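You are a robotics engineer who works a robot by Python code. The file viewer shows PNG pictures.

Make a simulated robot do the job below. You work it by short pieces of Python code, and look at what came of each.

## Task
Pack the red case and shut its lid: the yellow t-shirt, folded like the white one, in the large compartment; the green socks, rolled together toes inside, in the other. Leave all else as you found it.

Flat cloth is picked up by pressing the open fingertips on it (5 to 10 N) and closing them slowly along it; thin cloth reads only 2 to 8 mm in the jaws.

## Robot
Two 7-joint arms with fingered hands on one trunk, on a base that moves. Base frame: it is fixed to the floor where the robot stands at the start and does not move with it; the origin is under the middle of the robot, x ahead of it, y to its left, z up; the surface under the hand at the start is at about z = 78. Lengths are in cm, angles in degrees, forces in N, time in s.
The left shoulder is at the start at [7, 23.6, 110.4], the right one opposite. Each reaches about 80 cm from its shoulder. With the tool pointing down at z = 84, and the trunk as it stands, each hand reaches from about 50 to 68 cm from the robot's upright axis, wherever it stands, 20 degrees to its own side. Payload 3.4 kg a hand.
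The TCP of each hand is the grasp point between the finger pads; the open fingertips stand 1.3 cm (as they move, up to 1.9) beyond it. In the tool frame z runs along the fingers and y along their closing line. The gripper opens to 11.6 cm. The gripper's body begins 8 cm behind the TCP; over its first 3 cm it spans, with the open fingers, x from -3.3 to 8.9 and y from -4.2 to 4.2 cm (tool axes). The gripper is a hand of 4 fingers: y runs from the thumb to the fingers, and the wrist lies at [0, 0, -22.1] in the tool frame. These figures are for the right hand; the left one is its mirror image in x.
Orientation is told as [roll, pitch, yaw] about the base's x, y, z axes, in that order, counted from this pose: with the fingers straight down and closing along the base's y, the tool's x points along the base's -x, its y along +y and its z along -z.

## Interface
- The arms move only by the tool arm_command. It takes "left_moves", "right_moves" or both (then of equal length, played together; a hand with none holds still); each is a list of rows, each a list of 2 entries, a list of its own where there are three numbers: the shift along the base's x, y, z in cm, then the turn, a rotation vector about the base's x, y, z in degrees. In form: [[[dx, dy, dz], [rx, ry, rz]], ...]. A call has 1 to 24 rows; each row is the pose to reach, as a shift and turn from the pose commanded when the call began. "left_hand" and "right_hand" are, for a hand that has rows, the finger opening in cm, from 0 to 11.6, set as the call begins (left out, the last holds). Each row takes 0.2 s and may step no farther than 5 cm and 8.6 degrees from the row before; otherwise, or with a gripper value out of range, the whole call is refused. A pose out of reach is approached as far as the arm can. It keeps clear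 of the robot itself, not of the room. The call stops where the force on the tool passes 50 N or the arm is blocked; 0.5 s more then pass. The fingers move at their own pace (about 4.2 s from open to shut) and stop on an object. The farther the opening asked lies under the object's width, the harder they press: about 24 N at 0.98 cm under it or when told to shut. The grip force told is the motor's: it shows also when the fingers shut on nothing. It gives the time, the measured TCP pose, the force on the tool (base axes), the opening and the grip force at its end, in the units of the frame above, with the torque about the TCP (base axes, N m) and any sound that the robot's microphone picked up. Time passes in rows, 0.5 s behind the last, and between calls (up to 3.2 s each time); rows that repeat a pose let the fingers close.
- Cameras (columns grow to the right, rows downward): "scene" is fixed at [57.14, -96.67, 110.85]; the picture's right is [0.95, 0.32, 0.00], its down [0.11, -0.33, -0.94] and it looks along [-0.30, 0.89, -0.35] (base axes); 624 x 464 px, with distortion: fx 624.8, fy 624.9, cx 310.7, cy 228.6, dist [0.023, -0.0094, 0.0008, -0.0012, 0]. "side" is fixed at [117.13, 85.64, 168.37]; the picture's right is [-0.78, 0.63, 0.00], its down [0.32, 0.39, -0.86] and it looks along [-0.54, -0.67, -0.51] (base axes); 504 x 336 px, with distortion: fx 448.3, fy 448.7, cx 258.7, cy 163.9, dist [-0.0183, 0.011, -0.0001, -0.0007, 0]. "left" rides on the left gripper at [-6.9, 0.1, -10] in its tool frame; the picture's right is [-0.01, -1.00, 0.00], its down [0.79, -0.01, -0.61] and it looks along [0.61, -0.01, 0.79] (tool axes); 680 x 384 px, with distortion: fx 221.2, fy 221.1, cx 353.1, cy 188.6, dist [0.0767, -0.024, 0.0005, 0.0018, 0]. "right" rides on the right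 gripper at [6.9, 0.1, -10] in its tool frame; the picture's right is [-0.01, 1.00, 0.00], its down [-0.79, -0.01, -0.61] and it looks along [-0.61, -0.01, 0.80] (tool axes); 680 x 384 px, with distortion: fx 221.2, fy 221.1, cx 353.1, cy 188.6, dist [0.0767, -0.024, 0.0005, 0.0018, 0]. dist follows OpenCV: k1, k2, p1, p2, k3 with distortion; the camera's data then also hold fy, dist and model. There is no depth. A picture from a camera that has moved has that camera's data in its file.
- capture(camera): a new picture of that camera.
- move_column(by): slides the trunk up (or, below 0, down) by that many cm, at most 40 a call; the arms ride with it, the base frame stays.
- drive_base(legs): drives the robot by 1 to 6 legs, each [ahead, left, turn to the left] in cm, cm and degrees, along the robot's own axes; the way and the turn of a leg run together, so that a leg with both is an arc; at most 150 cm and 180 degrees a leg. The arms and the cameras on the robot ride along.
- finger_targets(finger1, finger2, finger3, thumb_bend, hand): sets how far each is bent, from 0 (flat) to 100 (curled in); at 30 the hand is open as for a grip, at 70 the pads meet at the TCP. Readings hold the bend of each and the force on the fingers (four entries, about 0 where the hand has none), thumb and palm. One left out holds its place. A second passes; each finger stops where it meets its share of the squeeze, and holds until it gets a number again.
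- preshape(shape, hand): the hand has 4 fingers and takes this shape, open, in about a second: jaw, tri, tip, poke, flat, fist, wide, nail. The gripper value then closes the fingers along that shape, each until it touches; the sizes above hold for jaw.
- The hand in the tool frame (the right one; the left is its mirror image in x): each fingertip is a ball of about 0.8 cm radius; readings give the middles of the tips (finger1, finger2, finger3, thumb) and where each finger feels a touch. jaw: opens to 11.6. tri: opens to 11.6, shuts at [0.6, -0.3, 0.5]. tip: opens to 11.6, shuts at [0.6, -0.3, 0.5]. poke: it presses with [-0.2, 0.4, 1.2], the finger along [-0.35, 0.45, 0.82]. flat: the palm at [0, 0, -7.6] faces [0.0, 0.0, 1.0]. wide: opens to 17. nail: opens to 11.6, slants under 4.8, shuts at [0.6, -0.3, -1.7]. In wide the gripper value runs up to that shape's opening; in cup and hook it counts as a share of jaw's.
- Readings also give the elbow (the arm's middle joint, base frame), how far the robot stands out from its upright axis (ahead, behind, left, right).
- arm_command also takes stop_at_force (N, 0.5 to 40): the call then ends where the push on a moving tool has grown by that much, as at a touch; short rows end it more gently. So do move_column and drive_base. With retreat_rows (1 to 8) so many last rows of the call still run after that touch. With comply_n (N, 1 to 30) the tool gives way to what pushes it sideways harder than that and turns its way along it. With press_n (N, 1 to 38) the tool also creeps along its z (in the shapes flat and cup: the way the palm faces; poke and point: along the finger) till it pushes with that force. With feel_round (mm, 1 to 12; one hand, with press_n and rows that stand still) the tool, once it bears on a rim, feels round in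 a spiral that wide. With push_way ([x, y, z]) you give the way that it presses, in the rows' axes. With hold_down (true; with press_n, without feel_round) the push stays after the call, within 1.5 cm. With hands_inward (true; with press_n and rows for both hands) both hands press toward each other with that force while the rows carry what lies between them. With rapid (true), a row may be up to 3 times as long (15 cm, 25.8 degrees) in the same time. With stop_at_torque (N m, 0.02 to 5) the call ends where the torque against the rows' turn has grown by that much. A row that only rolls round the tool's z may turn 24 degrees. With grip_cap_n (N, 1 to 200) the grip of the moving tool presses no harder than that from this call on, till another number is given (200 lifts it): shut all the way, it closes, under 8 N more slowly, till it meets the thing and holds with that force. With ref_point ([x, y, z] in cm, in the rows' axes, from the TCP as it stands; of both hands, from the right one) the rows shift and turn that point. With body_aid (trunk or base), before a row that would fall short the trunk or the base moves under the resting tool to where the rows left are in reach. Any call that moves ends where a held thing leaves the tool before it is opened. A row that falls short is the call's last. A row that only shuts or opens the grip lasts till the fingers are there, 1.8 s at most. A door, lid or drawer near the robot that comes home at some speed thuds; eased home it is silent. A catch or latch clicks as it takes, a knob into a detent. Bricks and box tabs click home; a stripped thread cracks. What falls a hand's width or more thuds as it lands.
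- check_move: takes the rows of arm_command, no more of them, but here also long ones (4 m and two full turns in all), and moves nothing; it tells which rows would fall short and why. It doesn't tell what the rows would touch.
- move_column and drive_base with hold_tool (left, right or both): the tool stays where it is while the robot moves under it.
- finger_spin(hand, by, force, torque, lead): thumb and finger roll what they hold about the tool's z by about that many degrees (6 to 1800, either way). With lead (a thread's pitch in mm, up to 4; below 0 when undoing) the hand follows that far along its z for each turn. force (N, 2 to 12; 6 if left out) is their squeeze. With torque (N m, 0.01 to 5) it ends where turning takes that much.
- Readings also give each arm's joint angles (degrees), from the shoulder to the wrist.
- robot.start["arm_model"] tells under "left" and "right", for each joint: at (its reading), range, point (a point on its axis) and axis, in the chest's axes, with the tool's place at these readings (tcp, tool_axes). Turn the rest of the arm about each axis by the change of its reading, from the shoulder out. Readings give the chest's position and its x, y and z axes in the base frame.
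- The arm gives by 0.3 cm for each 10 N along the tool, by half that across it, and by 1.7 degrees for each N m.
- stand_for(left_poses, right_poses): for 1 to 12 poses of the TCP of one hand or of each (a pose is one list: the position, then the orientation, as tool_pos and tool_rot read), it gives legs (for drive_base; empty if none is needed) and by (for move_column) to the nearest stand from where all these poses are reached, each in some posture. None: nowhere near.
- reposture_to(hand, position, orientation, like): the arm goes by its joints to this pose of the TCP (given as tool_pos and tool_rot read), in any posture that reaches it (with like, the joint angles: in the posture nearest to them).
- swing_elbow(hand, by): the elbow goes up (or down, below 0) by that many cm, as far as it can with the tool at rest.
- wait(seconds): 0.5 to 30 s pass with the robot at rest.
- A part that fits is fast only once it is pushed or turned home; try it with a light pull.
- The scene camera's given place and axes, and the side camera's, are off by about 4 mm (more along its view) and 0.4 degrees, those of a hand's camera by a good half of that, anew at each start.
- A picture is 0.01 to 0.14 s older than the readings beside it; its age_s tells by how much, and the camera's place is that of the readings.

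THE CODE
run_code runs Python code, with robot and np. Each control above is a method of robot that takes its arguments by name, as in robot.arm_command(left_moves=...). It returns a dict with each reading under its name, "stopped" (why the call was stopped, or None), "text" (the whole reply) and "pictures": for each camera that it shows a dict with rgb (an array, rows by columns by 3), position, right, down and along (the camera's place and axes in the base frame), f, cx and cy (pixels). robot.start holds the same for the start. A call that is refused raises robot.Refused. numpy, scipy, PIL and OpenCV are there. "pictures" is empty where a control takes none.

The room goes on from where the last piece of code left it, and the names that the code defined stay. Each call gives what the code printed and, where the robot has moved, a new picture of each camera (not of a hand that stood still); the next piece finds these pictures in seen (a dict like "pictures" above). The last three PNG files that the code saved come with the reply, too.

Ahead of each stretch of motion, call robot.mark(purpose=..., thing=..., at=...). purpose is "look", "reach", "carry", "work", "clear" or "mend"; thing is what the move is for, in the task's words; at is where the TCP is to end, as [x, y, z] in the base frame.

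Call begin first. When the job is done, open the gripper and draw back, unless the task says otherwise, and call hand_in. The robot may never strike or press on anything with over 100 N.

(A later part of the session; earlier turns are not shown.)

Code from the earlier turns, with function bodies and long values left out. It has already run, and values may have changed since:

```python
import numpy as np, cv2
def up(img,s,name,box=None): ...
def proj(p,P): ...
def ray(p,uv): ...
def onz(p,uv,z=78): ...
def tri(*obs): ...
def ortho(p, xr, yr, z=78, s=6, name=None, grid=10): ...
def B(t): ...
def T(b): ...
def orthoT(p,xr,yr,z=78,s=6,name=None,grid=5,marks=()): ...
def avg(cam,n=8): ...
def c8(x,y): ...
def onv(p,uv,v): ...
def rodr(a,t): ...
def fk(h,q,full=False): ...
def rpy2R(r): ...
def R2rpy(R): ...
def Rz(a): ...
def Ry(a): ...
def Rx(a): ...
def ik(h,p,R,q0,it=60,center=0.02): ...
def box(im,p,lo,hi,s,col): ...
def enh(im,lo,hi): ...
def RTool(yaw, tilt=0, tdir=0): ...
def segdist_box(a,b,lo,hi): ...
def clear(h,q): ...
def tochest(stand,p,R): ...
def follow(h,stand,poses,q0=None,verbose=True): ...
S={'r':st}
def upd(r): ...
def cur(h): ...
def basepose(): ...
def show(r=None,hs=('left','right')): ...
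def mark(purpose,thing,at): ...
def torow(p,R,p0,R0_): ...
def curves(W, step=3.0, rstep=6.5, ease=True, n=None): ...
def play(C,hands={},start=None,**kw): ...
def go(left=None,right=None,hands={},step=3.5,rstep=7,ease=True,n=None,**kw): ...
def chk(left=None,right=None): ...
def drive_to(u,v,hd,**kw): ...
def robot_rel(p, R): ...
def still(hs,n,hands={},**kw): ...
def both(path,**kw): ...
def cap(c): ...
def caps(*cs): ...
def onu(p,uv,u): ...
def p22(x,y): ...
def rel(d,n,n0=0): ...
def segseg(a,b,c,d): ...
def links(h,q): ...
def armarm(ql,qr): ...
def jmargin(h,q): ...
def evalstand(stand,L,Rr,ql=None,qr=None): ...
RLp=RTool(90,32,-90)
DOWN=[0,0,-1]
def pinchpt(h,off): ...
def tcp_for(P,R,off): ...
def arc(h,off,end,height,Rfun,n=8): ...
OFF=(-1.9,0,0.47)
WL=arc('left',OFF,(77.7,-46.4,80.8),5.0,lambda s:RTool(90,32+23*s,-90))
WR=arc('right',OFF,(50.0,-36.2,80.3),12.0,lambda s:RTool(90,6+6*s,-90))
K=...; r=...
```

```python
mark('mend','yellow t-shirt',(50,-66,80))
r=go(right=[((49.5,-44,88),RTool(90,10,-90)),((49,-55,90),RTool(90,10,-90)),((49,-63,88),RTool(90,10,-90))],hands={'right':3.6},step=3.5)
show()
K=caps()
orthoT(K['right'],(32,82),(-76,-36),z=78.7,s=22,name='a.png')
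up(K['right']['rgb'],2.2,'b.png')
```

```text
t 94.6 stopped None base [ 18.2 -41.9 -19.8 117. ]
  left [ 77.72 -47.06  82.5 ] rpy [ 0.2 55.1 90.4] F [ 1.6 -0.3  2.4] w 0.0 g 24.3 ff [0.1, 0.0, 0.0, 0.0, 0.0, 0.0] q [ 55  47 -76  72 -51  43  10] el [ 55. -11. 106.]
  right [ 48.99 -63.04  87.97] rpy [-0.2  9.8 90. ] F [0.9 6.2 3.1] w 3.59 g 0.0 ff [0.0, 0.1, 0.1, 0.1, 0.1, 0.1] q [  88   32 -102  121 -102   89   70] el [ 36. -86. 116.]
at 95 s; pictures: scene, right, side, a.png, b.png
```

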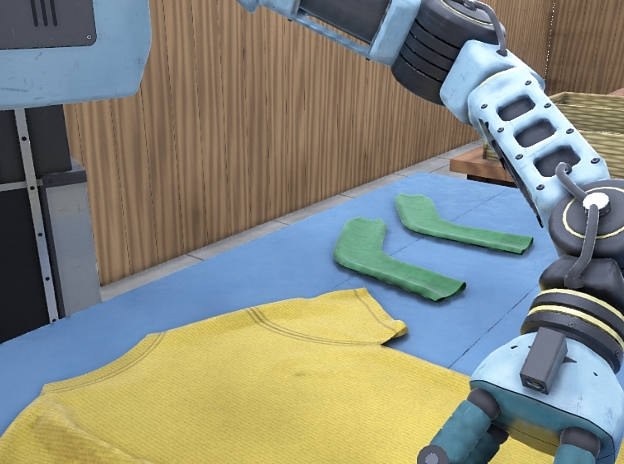

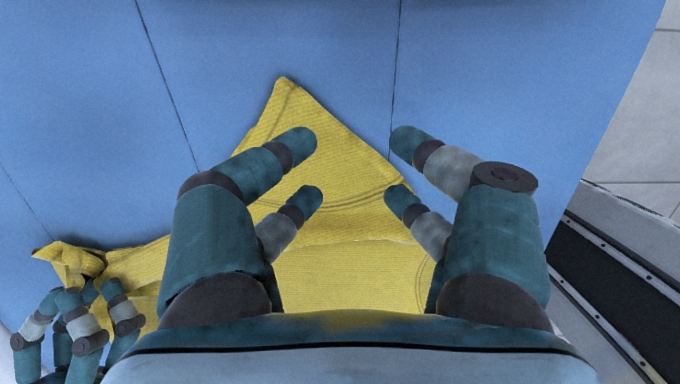

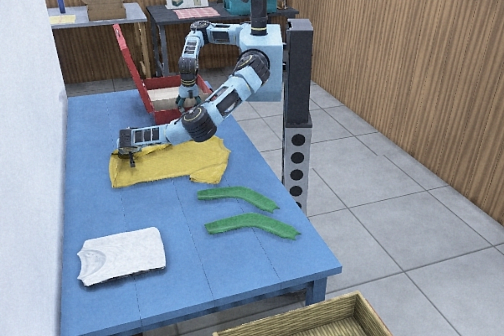

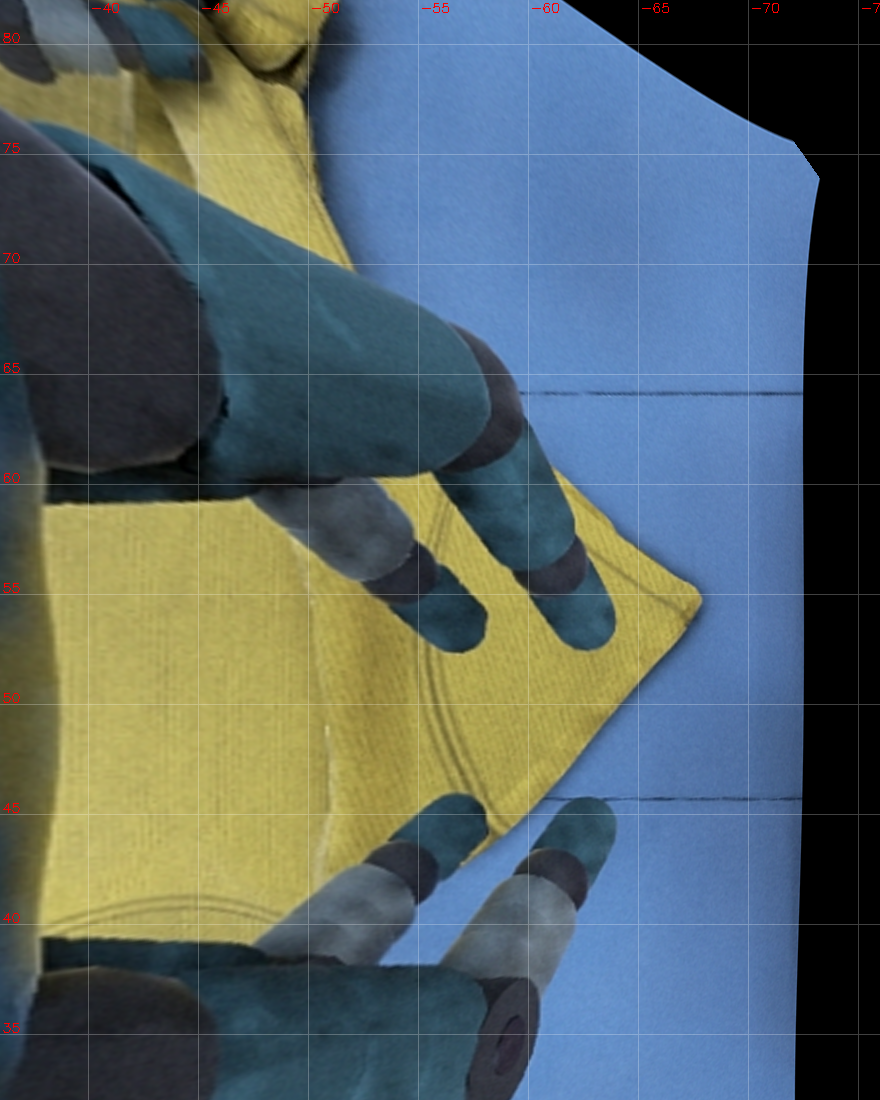

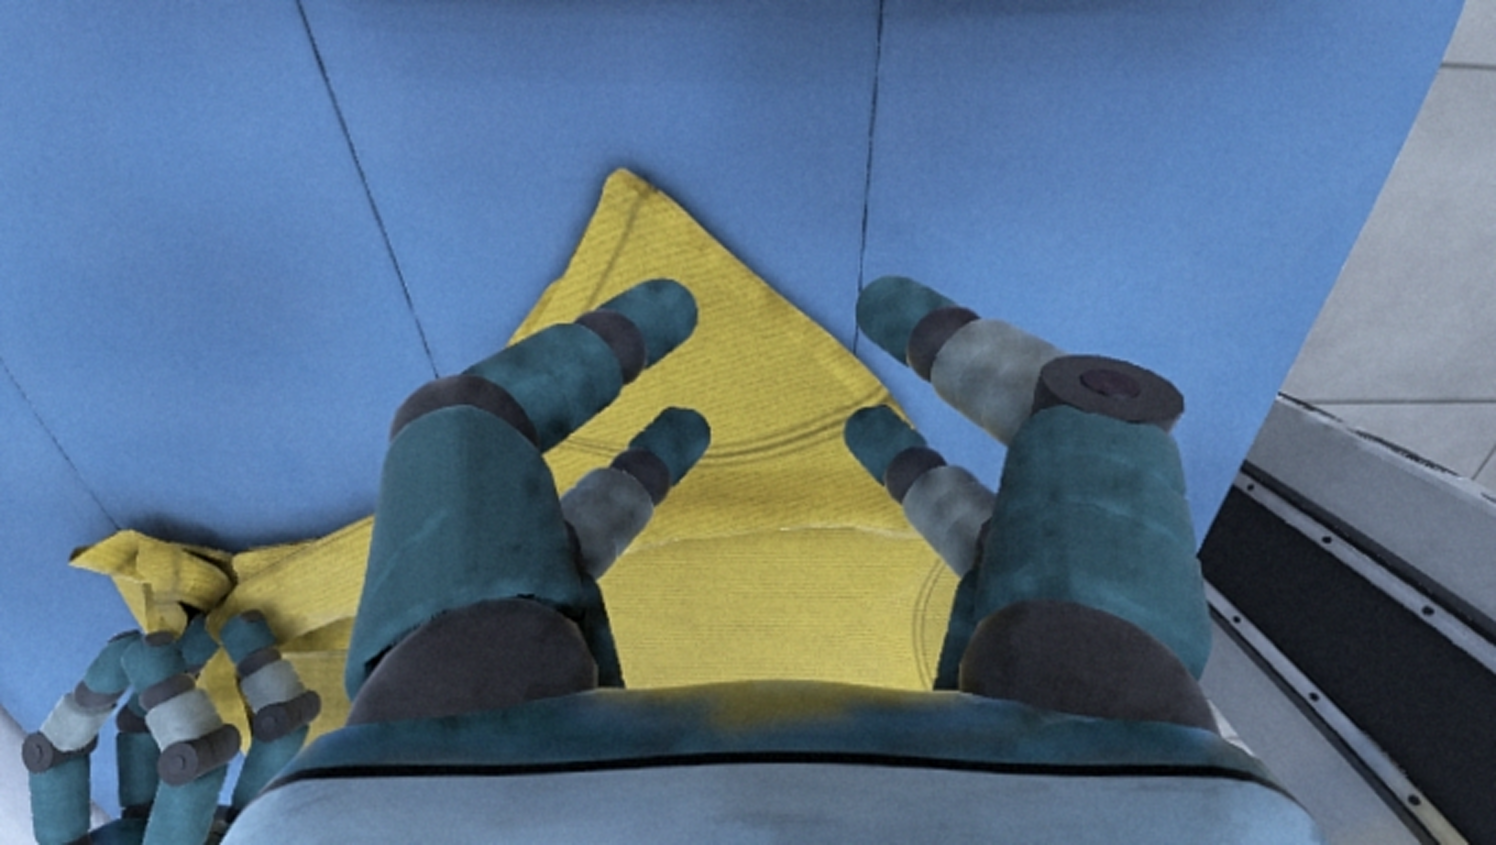

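```python
K=caps()
up(K['right']['rgb'],7,'a.png',(10,210,200,380))
up(K['left']['rgb'],3,'b.png',(60,0,560,260))
up(K['side']['rgb'],10,'c.png',(100,110,240,200))
```

```text
at 95 s; pictures: a.png, b.png, c.png
```

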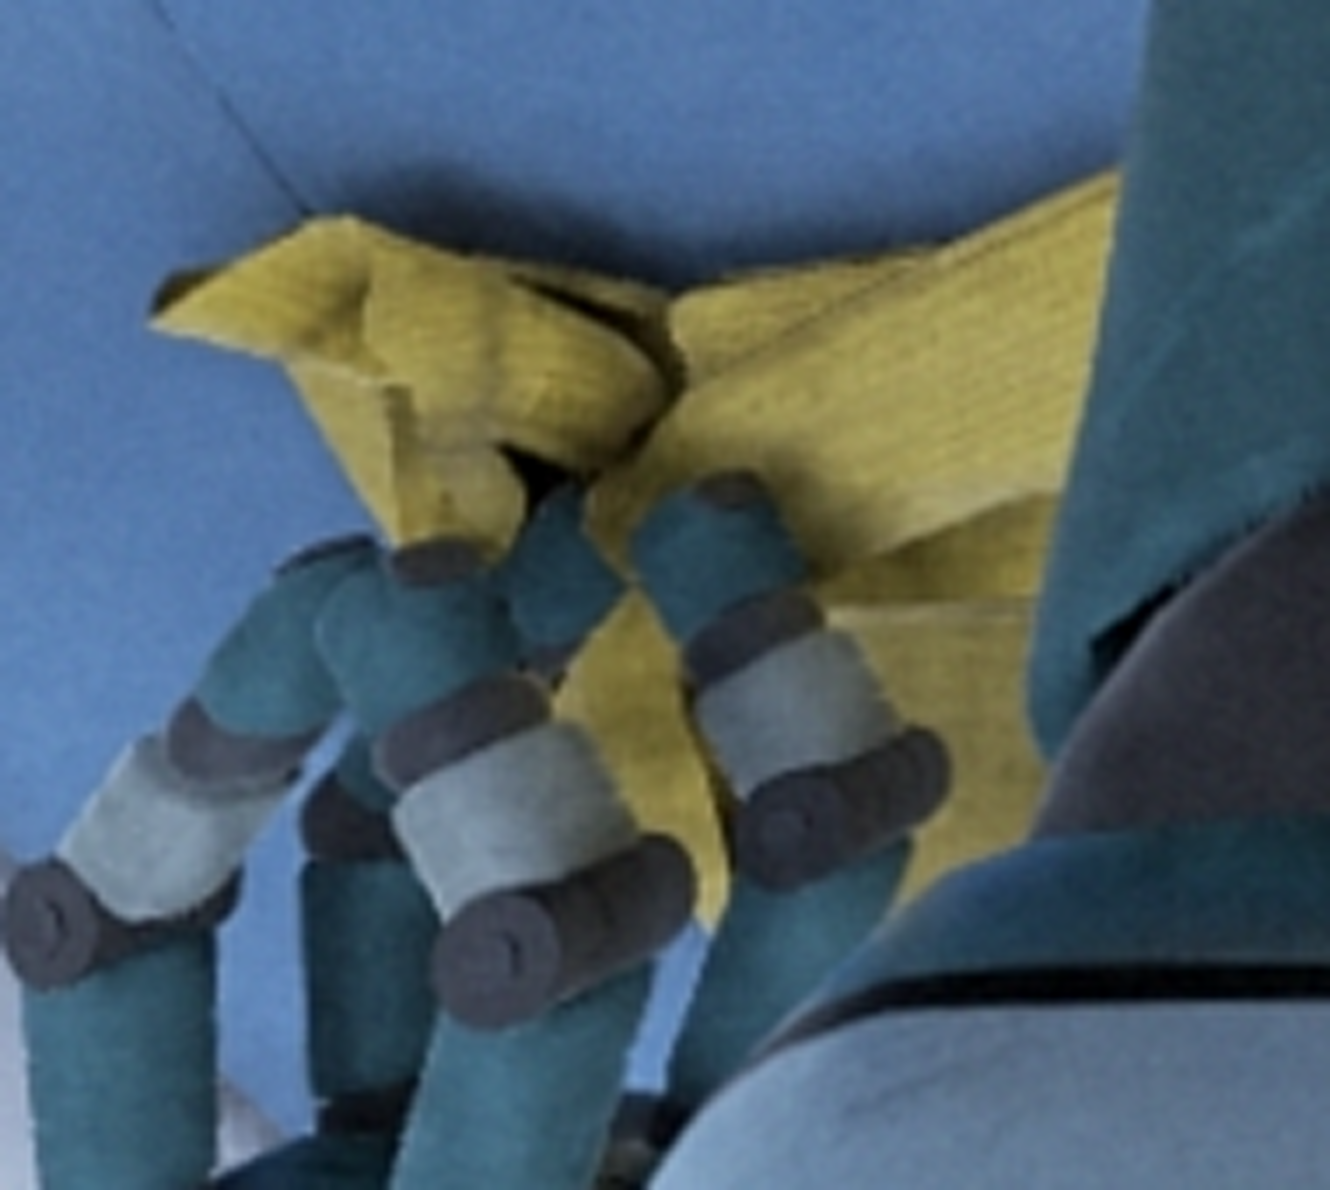

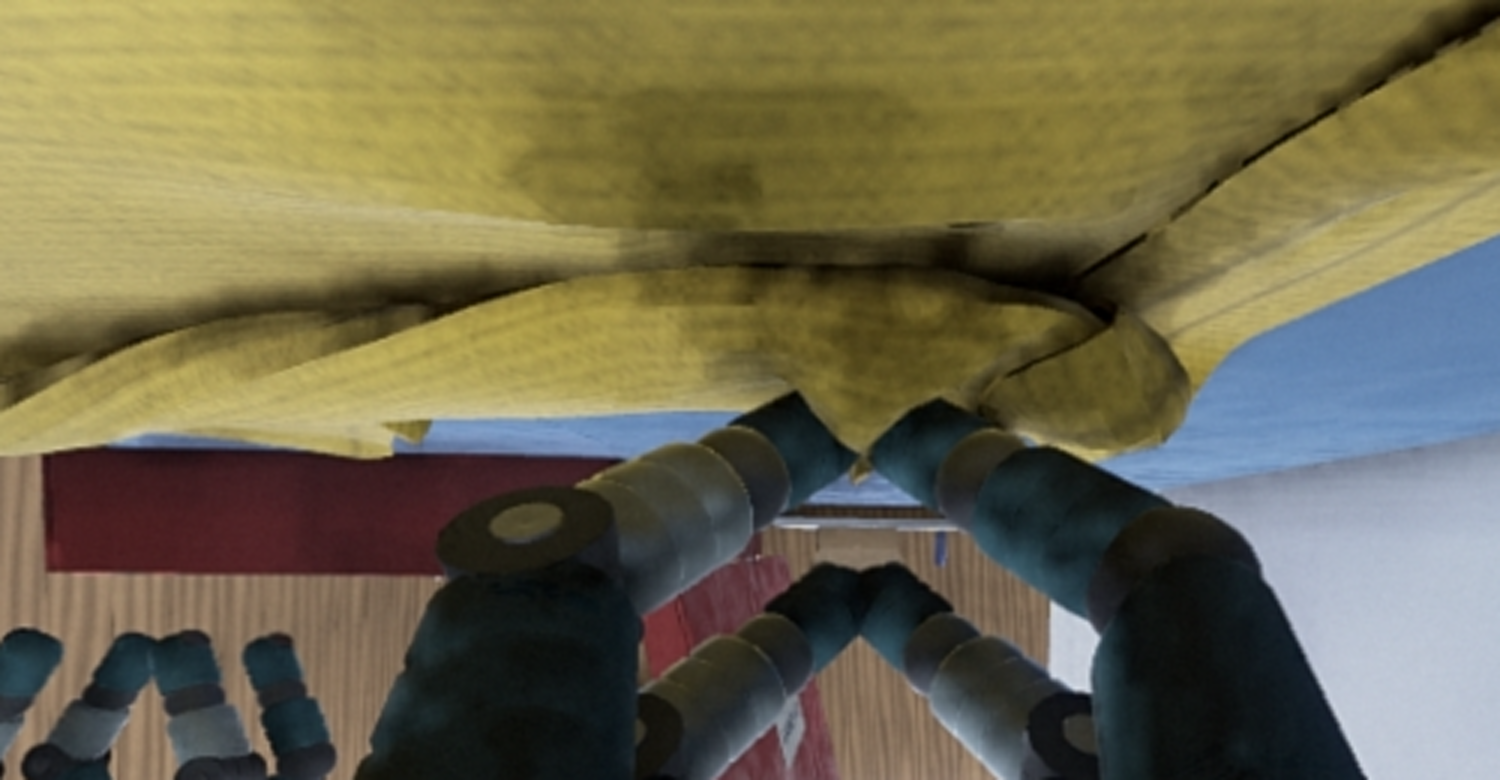

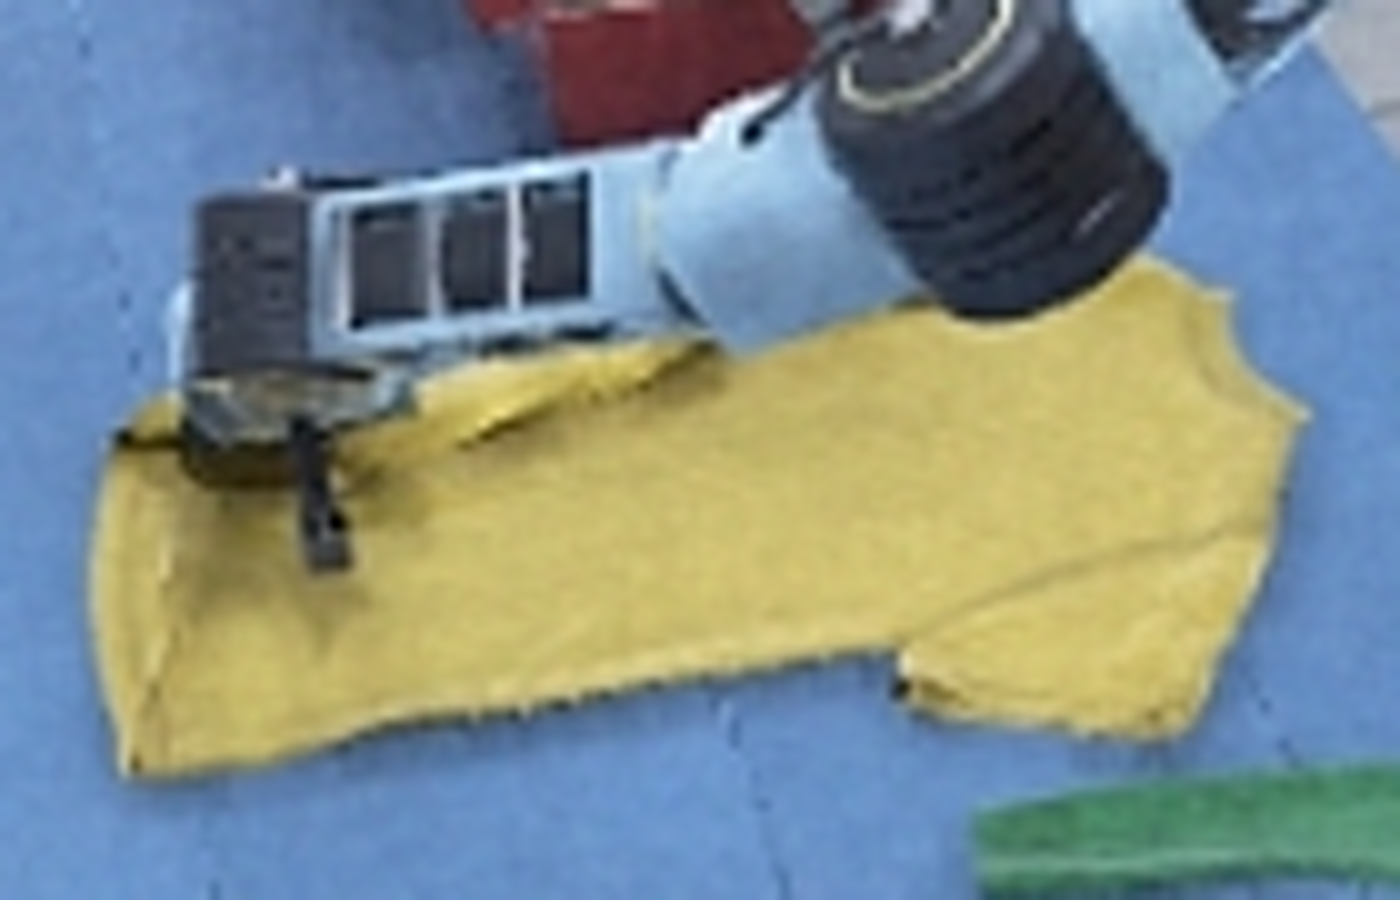

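```python
RRp=RTool(90,9,-90)
pt=tcp_for((54.2,-65.0,79.05),RRp,OFF);print(pt)
r=go(right=[(pt+[-1.2,0.8,4],RRp),(pt+[0,0,0.2],RRp)],hands={'right':3.1},step=1.6)
r=still(('right',),7,press_n=7,push_way=DOWN)
show(hs=('right',))
K=caps('right');up(K['right']['rgb'],4,'a.png',(200,60,520,300))
r=still(('right',),4,hands={'right':0},press_n=7,push_way=DOWN)
show();print(r['right_fingertips'])
K=caps('right');up(K['right']['rgb'],4,'b.png',(200,60,520,300))
```

```text
[ 54.2        -66.80308365  79.811439  ]
t 98.5 stopped None base [ 18.2 -41.9 -19.8 117. ]
  right [ 54.2  -66.8   79.82] rpy [ 0.   9.2 89.9] F [0.5 6.6 5.5] w 3.04 g 0.0 ff [0.0, 0.1, 0.1, 0.1, 0.1, 0.0] q [  80   31 -106  104 -109   79   58] el [ 36. -86. 112.]
t 100.7 stopped None base [ 18.2 -41.9 -19.8 117. ]
  left [ 77.72 -47.07  82.49] rpy [ 0.2 55.1 90.4] F [ 1.1 -0.5  2. ] w 0.0 g 24.3 ff [0.0, 0.0, 0.0, 0.0, 0.0, 0.1] q [ 55  47 -76  72 -51  43  10] el [ 55. -11. 106.]
  right [ 54.2  -66.78  79.74] rpy [ 0.   9.2 89.9] F [0.7 6.4 5.4] w 0.0 g 24.3 ff [0.0, 0.1, 0.0, 0.0, 0.1, 0.0] q [  80   30 -106  104 -109   79   58] el [ 36. -86. 112.]
[[1.88, 1.08, 0.33], [-2.01, 0.24, 0.38], [-1.9, -1.33, 0.36], [1.86, 0.17, 0.35]]
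at 101 s; pictures: scene, right, side, a.png, b.png
```

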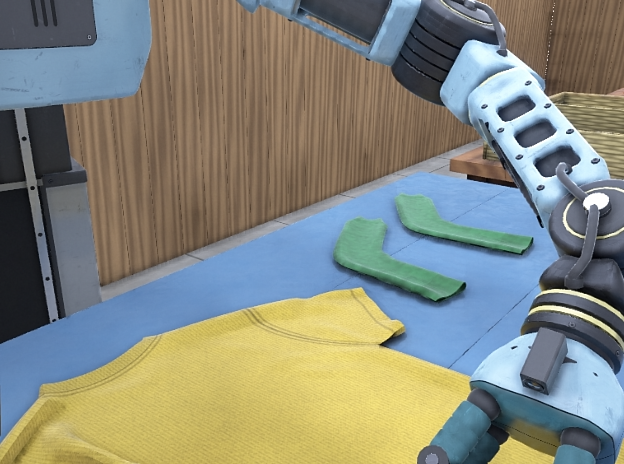

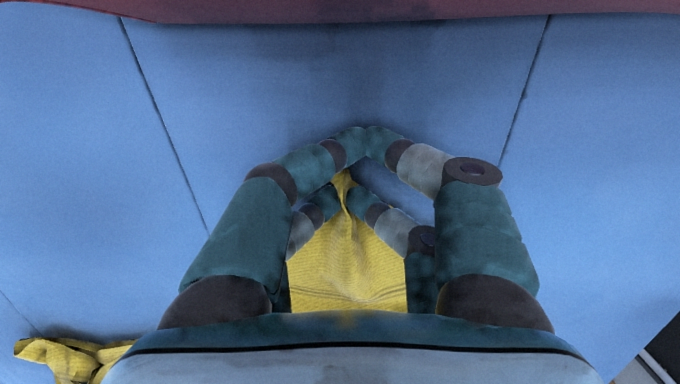

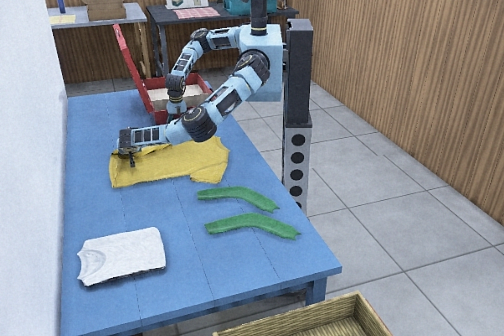

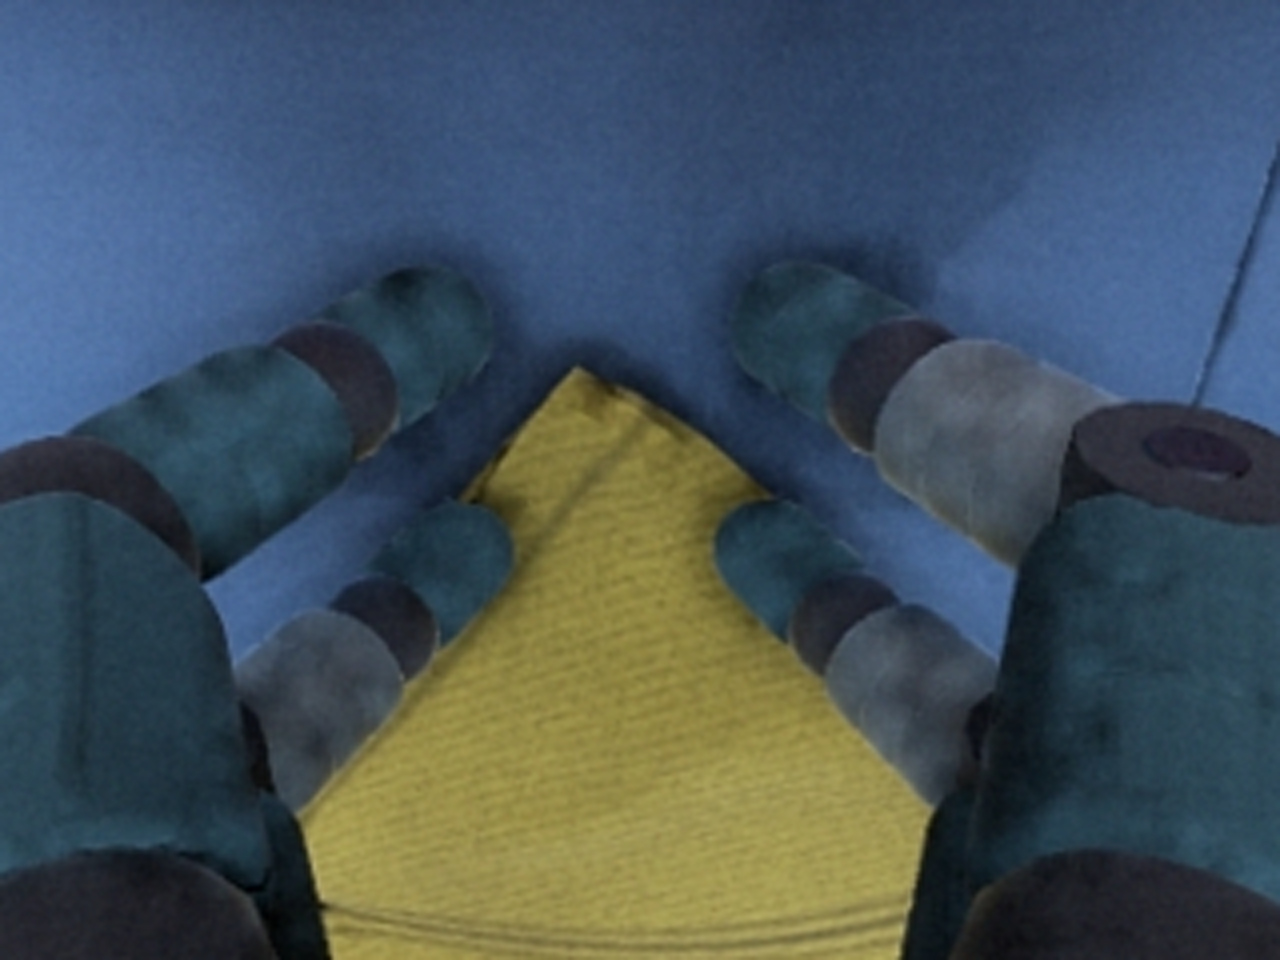

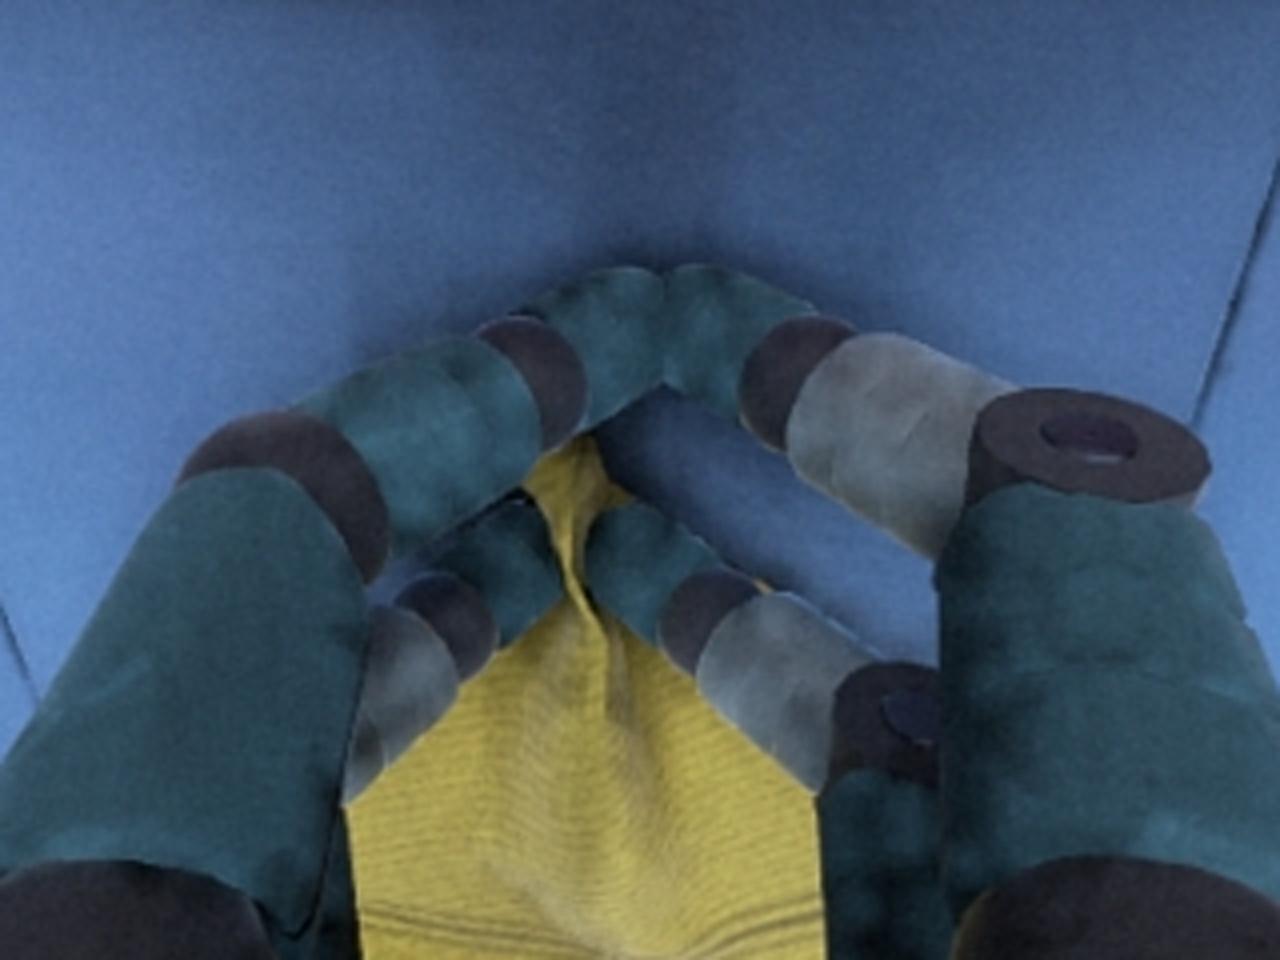

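```python
def W_(off,lst): return [(tcp_for(P,R,off),R) for P,R in lst]
WL=W_(OFF,[((77.8,-49,83),RTool(90,56,-90)),((78,-52,85.5),RTool(90,60,-90)),((78.3,-53,87.3),RTool(90,66,-90))])
WR=W_(OFF,[((53,-65,85),RTool(90,11,-90)),((51.5,-60.5,91.5),RTool(90,15,-90)),((50.8,-53.5,95),RTool(90,22,-90))])
r=chk(left=WL+W_(OFF,[((78.3,-48,81),RTool(90,56,-90))]),right=WR+W_(OFF,[((50.5,-39.8,80.4),RTool(90,20,-90))]))
if 'every row' in r['text']:
    mark('work','yellow t-shirt',(50.5,-41.5,81.4))
    r=go(left=WL,right=WR,step=1.8)
    show()
    K=caps()
    up(K['side']['rgb'],10,'c.png',(100,100,240,200))
```

```text
every row is in reach
left fingertips at the last pose, as now bent (base frame): [[56.7, -71.1, 81.0], [56.2, -73.2, 84.2], [57.1, -73.5, 84.2], [58.1, -71.7, 81.1]]
right fingertips at the last pose, as now bent (base frame): [[32.0, -57.4, 81.6], [34.0, -54.3, 80.4], [35.5, -54.8, 80.4], [32.9, -57.6, 81.6]]
t 104.2 stopped None base [ 18.2 -41.9 -19.8 117. ]
  left [ 78.36 -53.32  89.29] rpy [-0.1 66.1 89.8] F [ 1.6 -0.2  1.7] w 0.0 g 23.9 ff [0.0, 0.0, 0.1, 0.1, 0.0, 0.0] q [ 56  42 -70  72 -46  42  10] el [ 56. -13. 105.]
  right [ 50.81 -55.1   96.01] rpy [ 0.  21.9 90.2] F [0.4 6.  2.9] w 0.0 g 23.5 ff [0.0, 0.0, 0.0, 0.1, 0.1, 0.0] q [ 102    6 -100  107  -85  100   79] el [ 42. -76. 122.]
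at 105 s; pictures: scene, right, left, side, c.png
```

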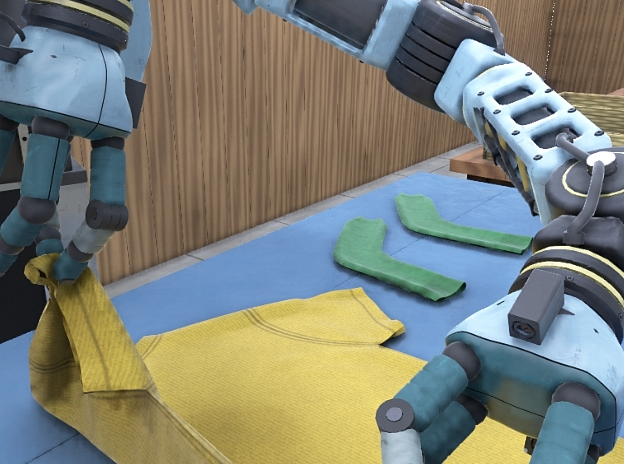

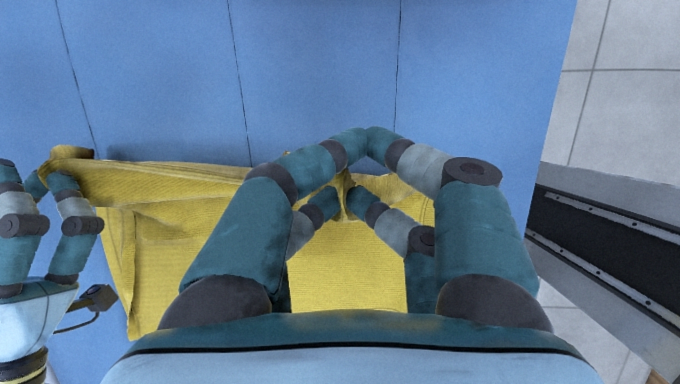

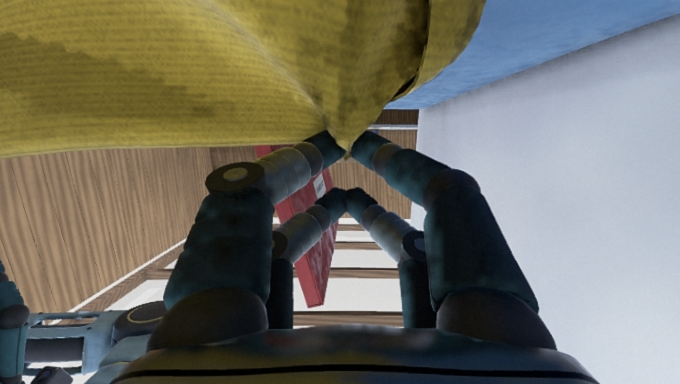

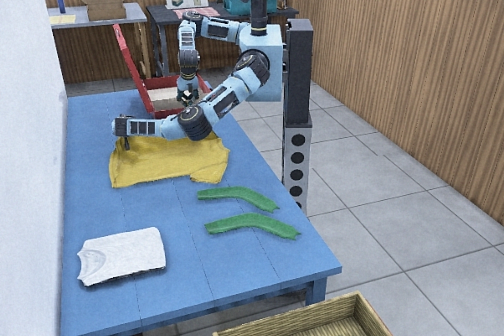

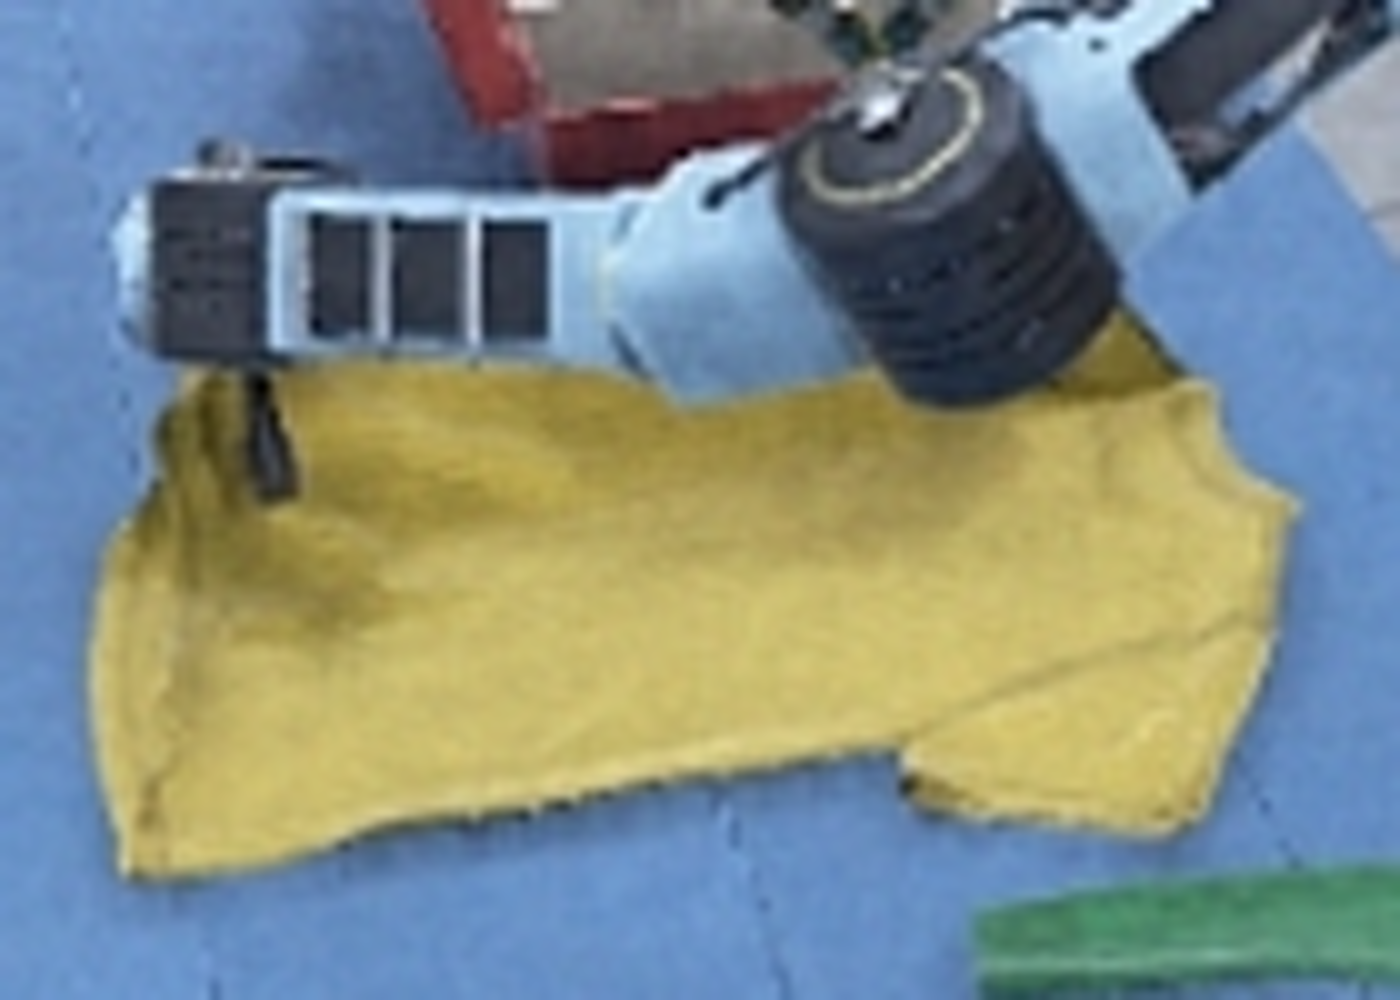

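```python
WL=W_(OFF,[((78.5,-49.8,86.6),RTool(90,66,-90)),((78.7,-47.3,84.5),RTool(90,62,-90)),((78.8,-46.8,82.3),RTool(90,58,-90)),((78.8,-47.2,81),RTool(90,55,-90))])
WR=W_(OFF,[((50.8,-47,93.5),RTool(90,23,-90)),((50.8,-42,88.5),RTool(90,22,-90)),((50.8,-39.8,83.5),RTool(90,21,-90)),((50.8,-39.4,80.6),RTool(90,20,-90))])
r=go(left=WL,right=WR,step=1.8)
show()
K=caps()
up(K['right']['rgb'],2.2,'a.png');up(K['left']['rgb'],2.2,'b.png')
```

```text
t 111.4 stopped None base [ 18.2 -41.9 -19.8 117. ]
  left [ 78.79 -47.77  83.08] rpy [-0.4 55.4 89.5] F [ 1.4 -0.1  2.7] w 0.0 g 23.6 ff [0.0, 0.1, 0.1, 0.0, 0.0, 0.0] q [ 56  45 -74  69 -52  45  10] el [ 56. -12. 106.]
  right [ 50.79 -41.19  83.5 ] rpy [ 0.  20.7 89.8] F [0.8 5.8 3.1] w 0.0 g 23.6 ff [0.0, 0.1, 0.1, 0.1, 0.0, 0.1] q [  81  -23 -107   77  -98   95   82] el [ 44. -62. 112.]
at 111 s; pictures: scene, right, left, side, a.png, b.png
```

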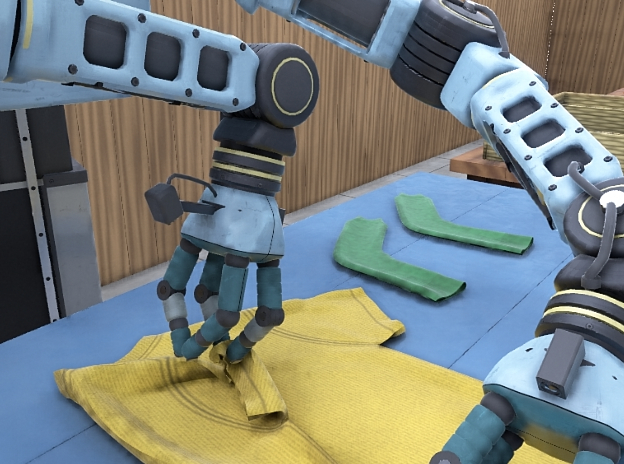

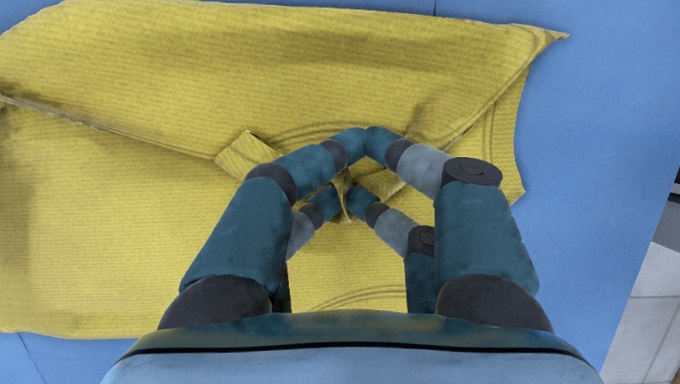

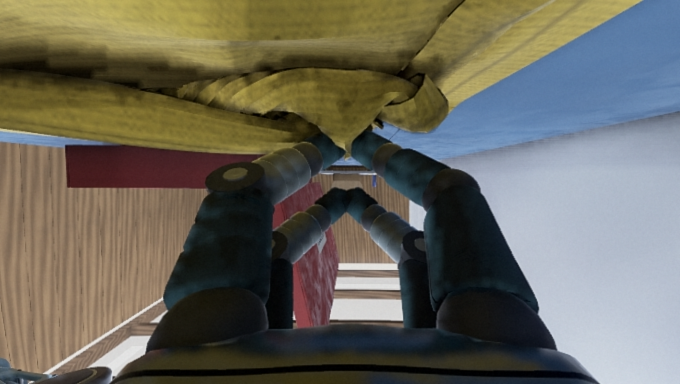

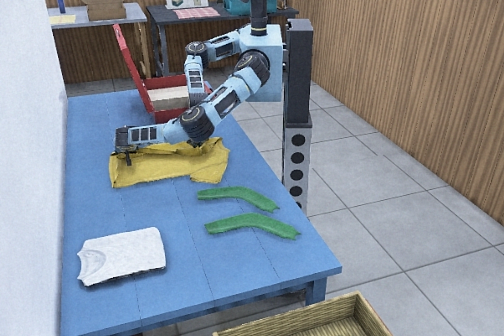

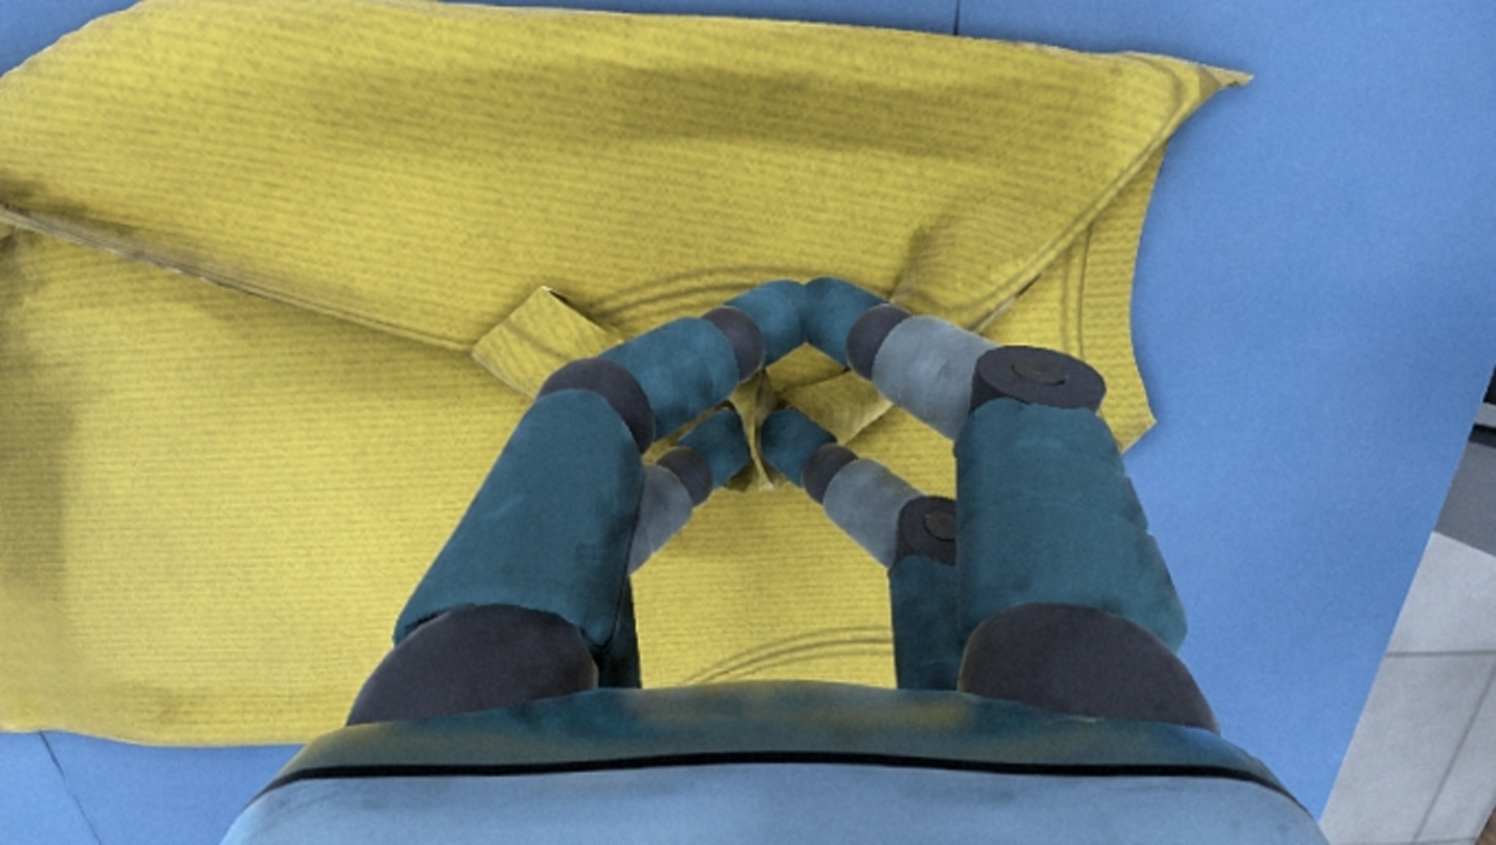

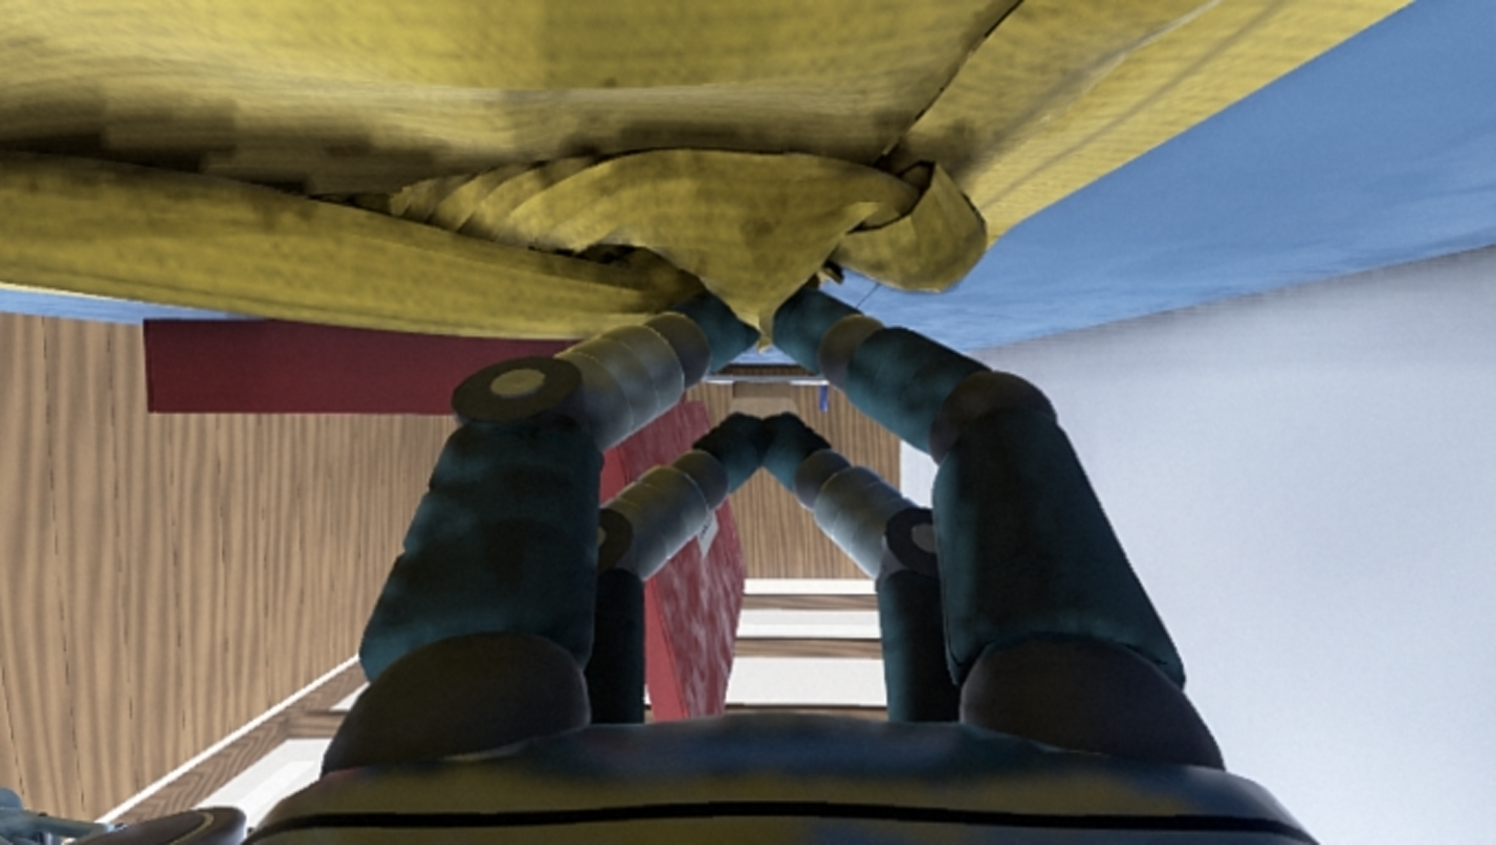

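```python
print(S['r']['text'][:200])
orthoT(K['right'],(32,90),(-62,-16),z=79.0,s=20,name='a.png')
orthoT(K['scene'],(32,90),(-62,-10),z=79.0,s=20,name='b.png')
X,e=tri((K['right'],p22(1252,77)),(K['scene'],(54,373)));print('collar right',T(X).round(1),e)
X,e=tri((K['right'],p22(1156,420)),(K['scene'],(143,336)));print('collar left',T(X).round(1),e)
X,e=tri((K['right'],p22(545,287)),(K['scene'],(249,420)));print('underarm corner',T(X).round(1),e)
```

```text
t: 111.4
left_tool_pos: [58.2, -71.43, 83.08]
left_tool_rot: [-0.4, 55.4, 69.9]
left_contact_force: [1.3, -0.6, 2.7]
left_wrist_torque: [0.31, 0.08, -0.18]
left_gripper_width: 0.0
left_grasp_force: 23
collar right [ 38.4 -48.6  79.5] [0.26, 0.26]
collar left [ 37.9 -38.7  78.4] [0.24, 0.24]
underarm corner [ 57.7 -43.6  80.3] [0.13, 0.13]
at 111 s; pictures: a.png, b.png
```

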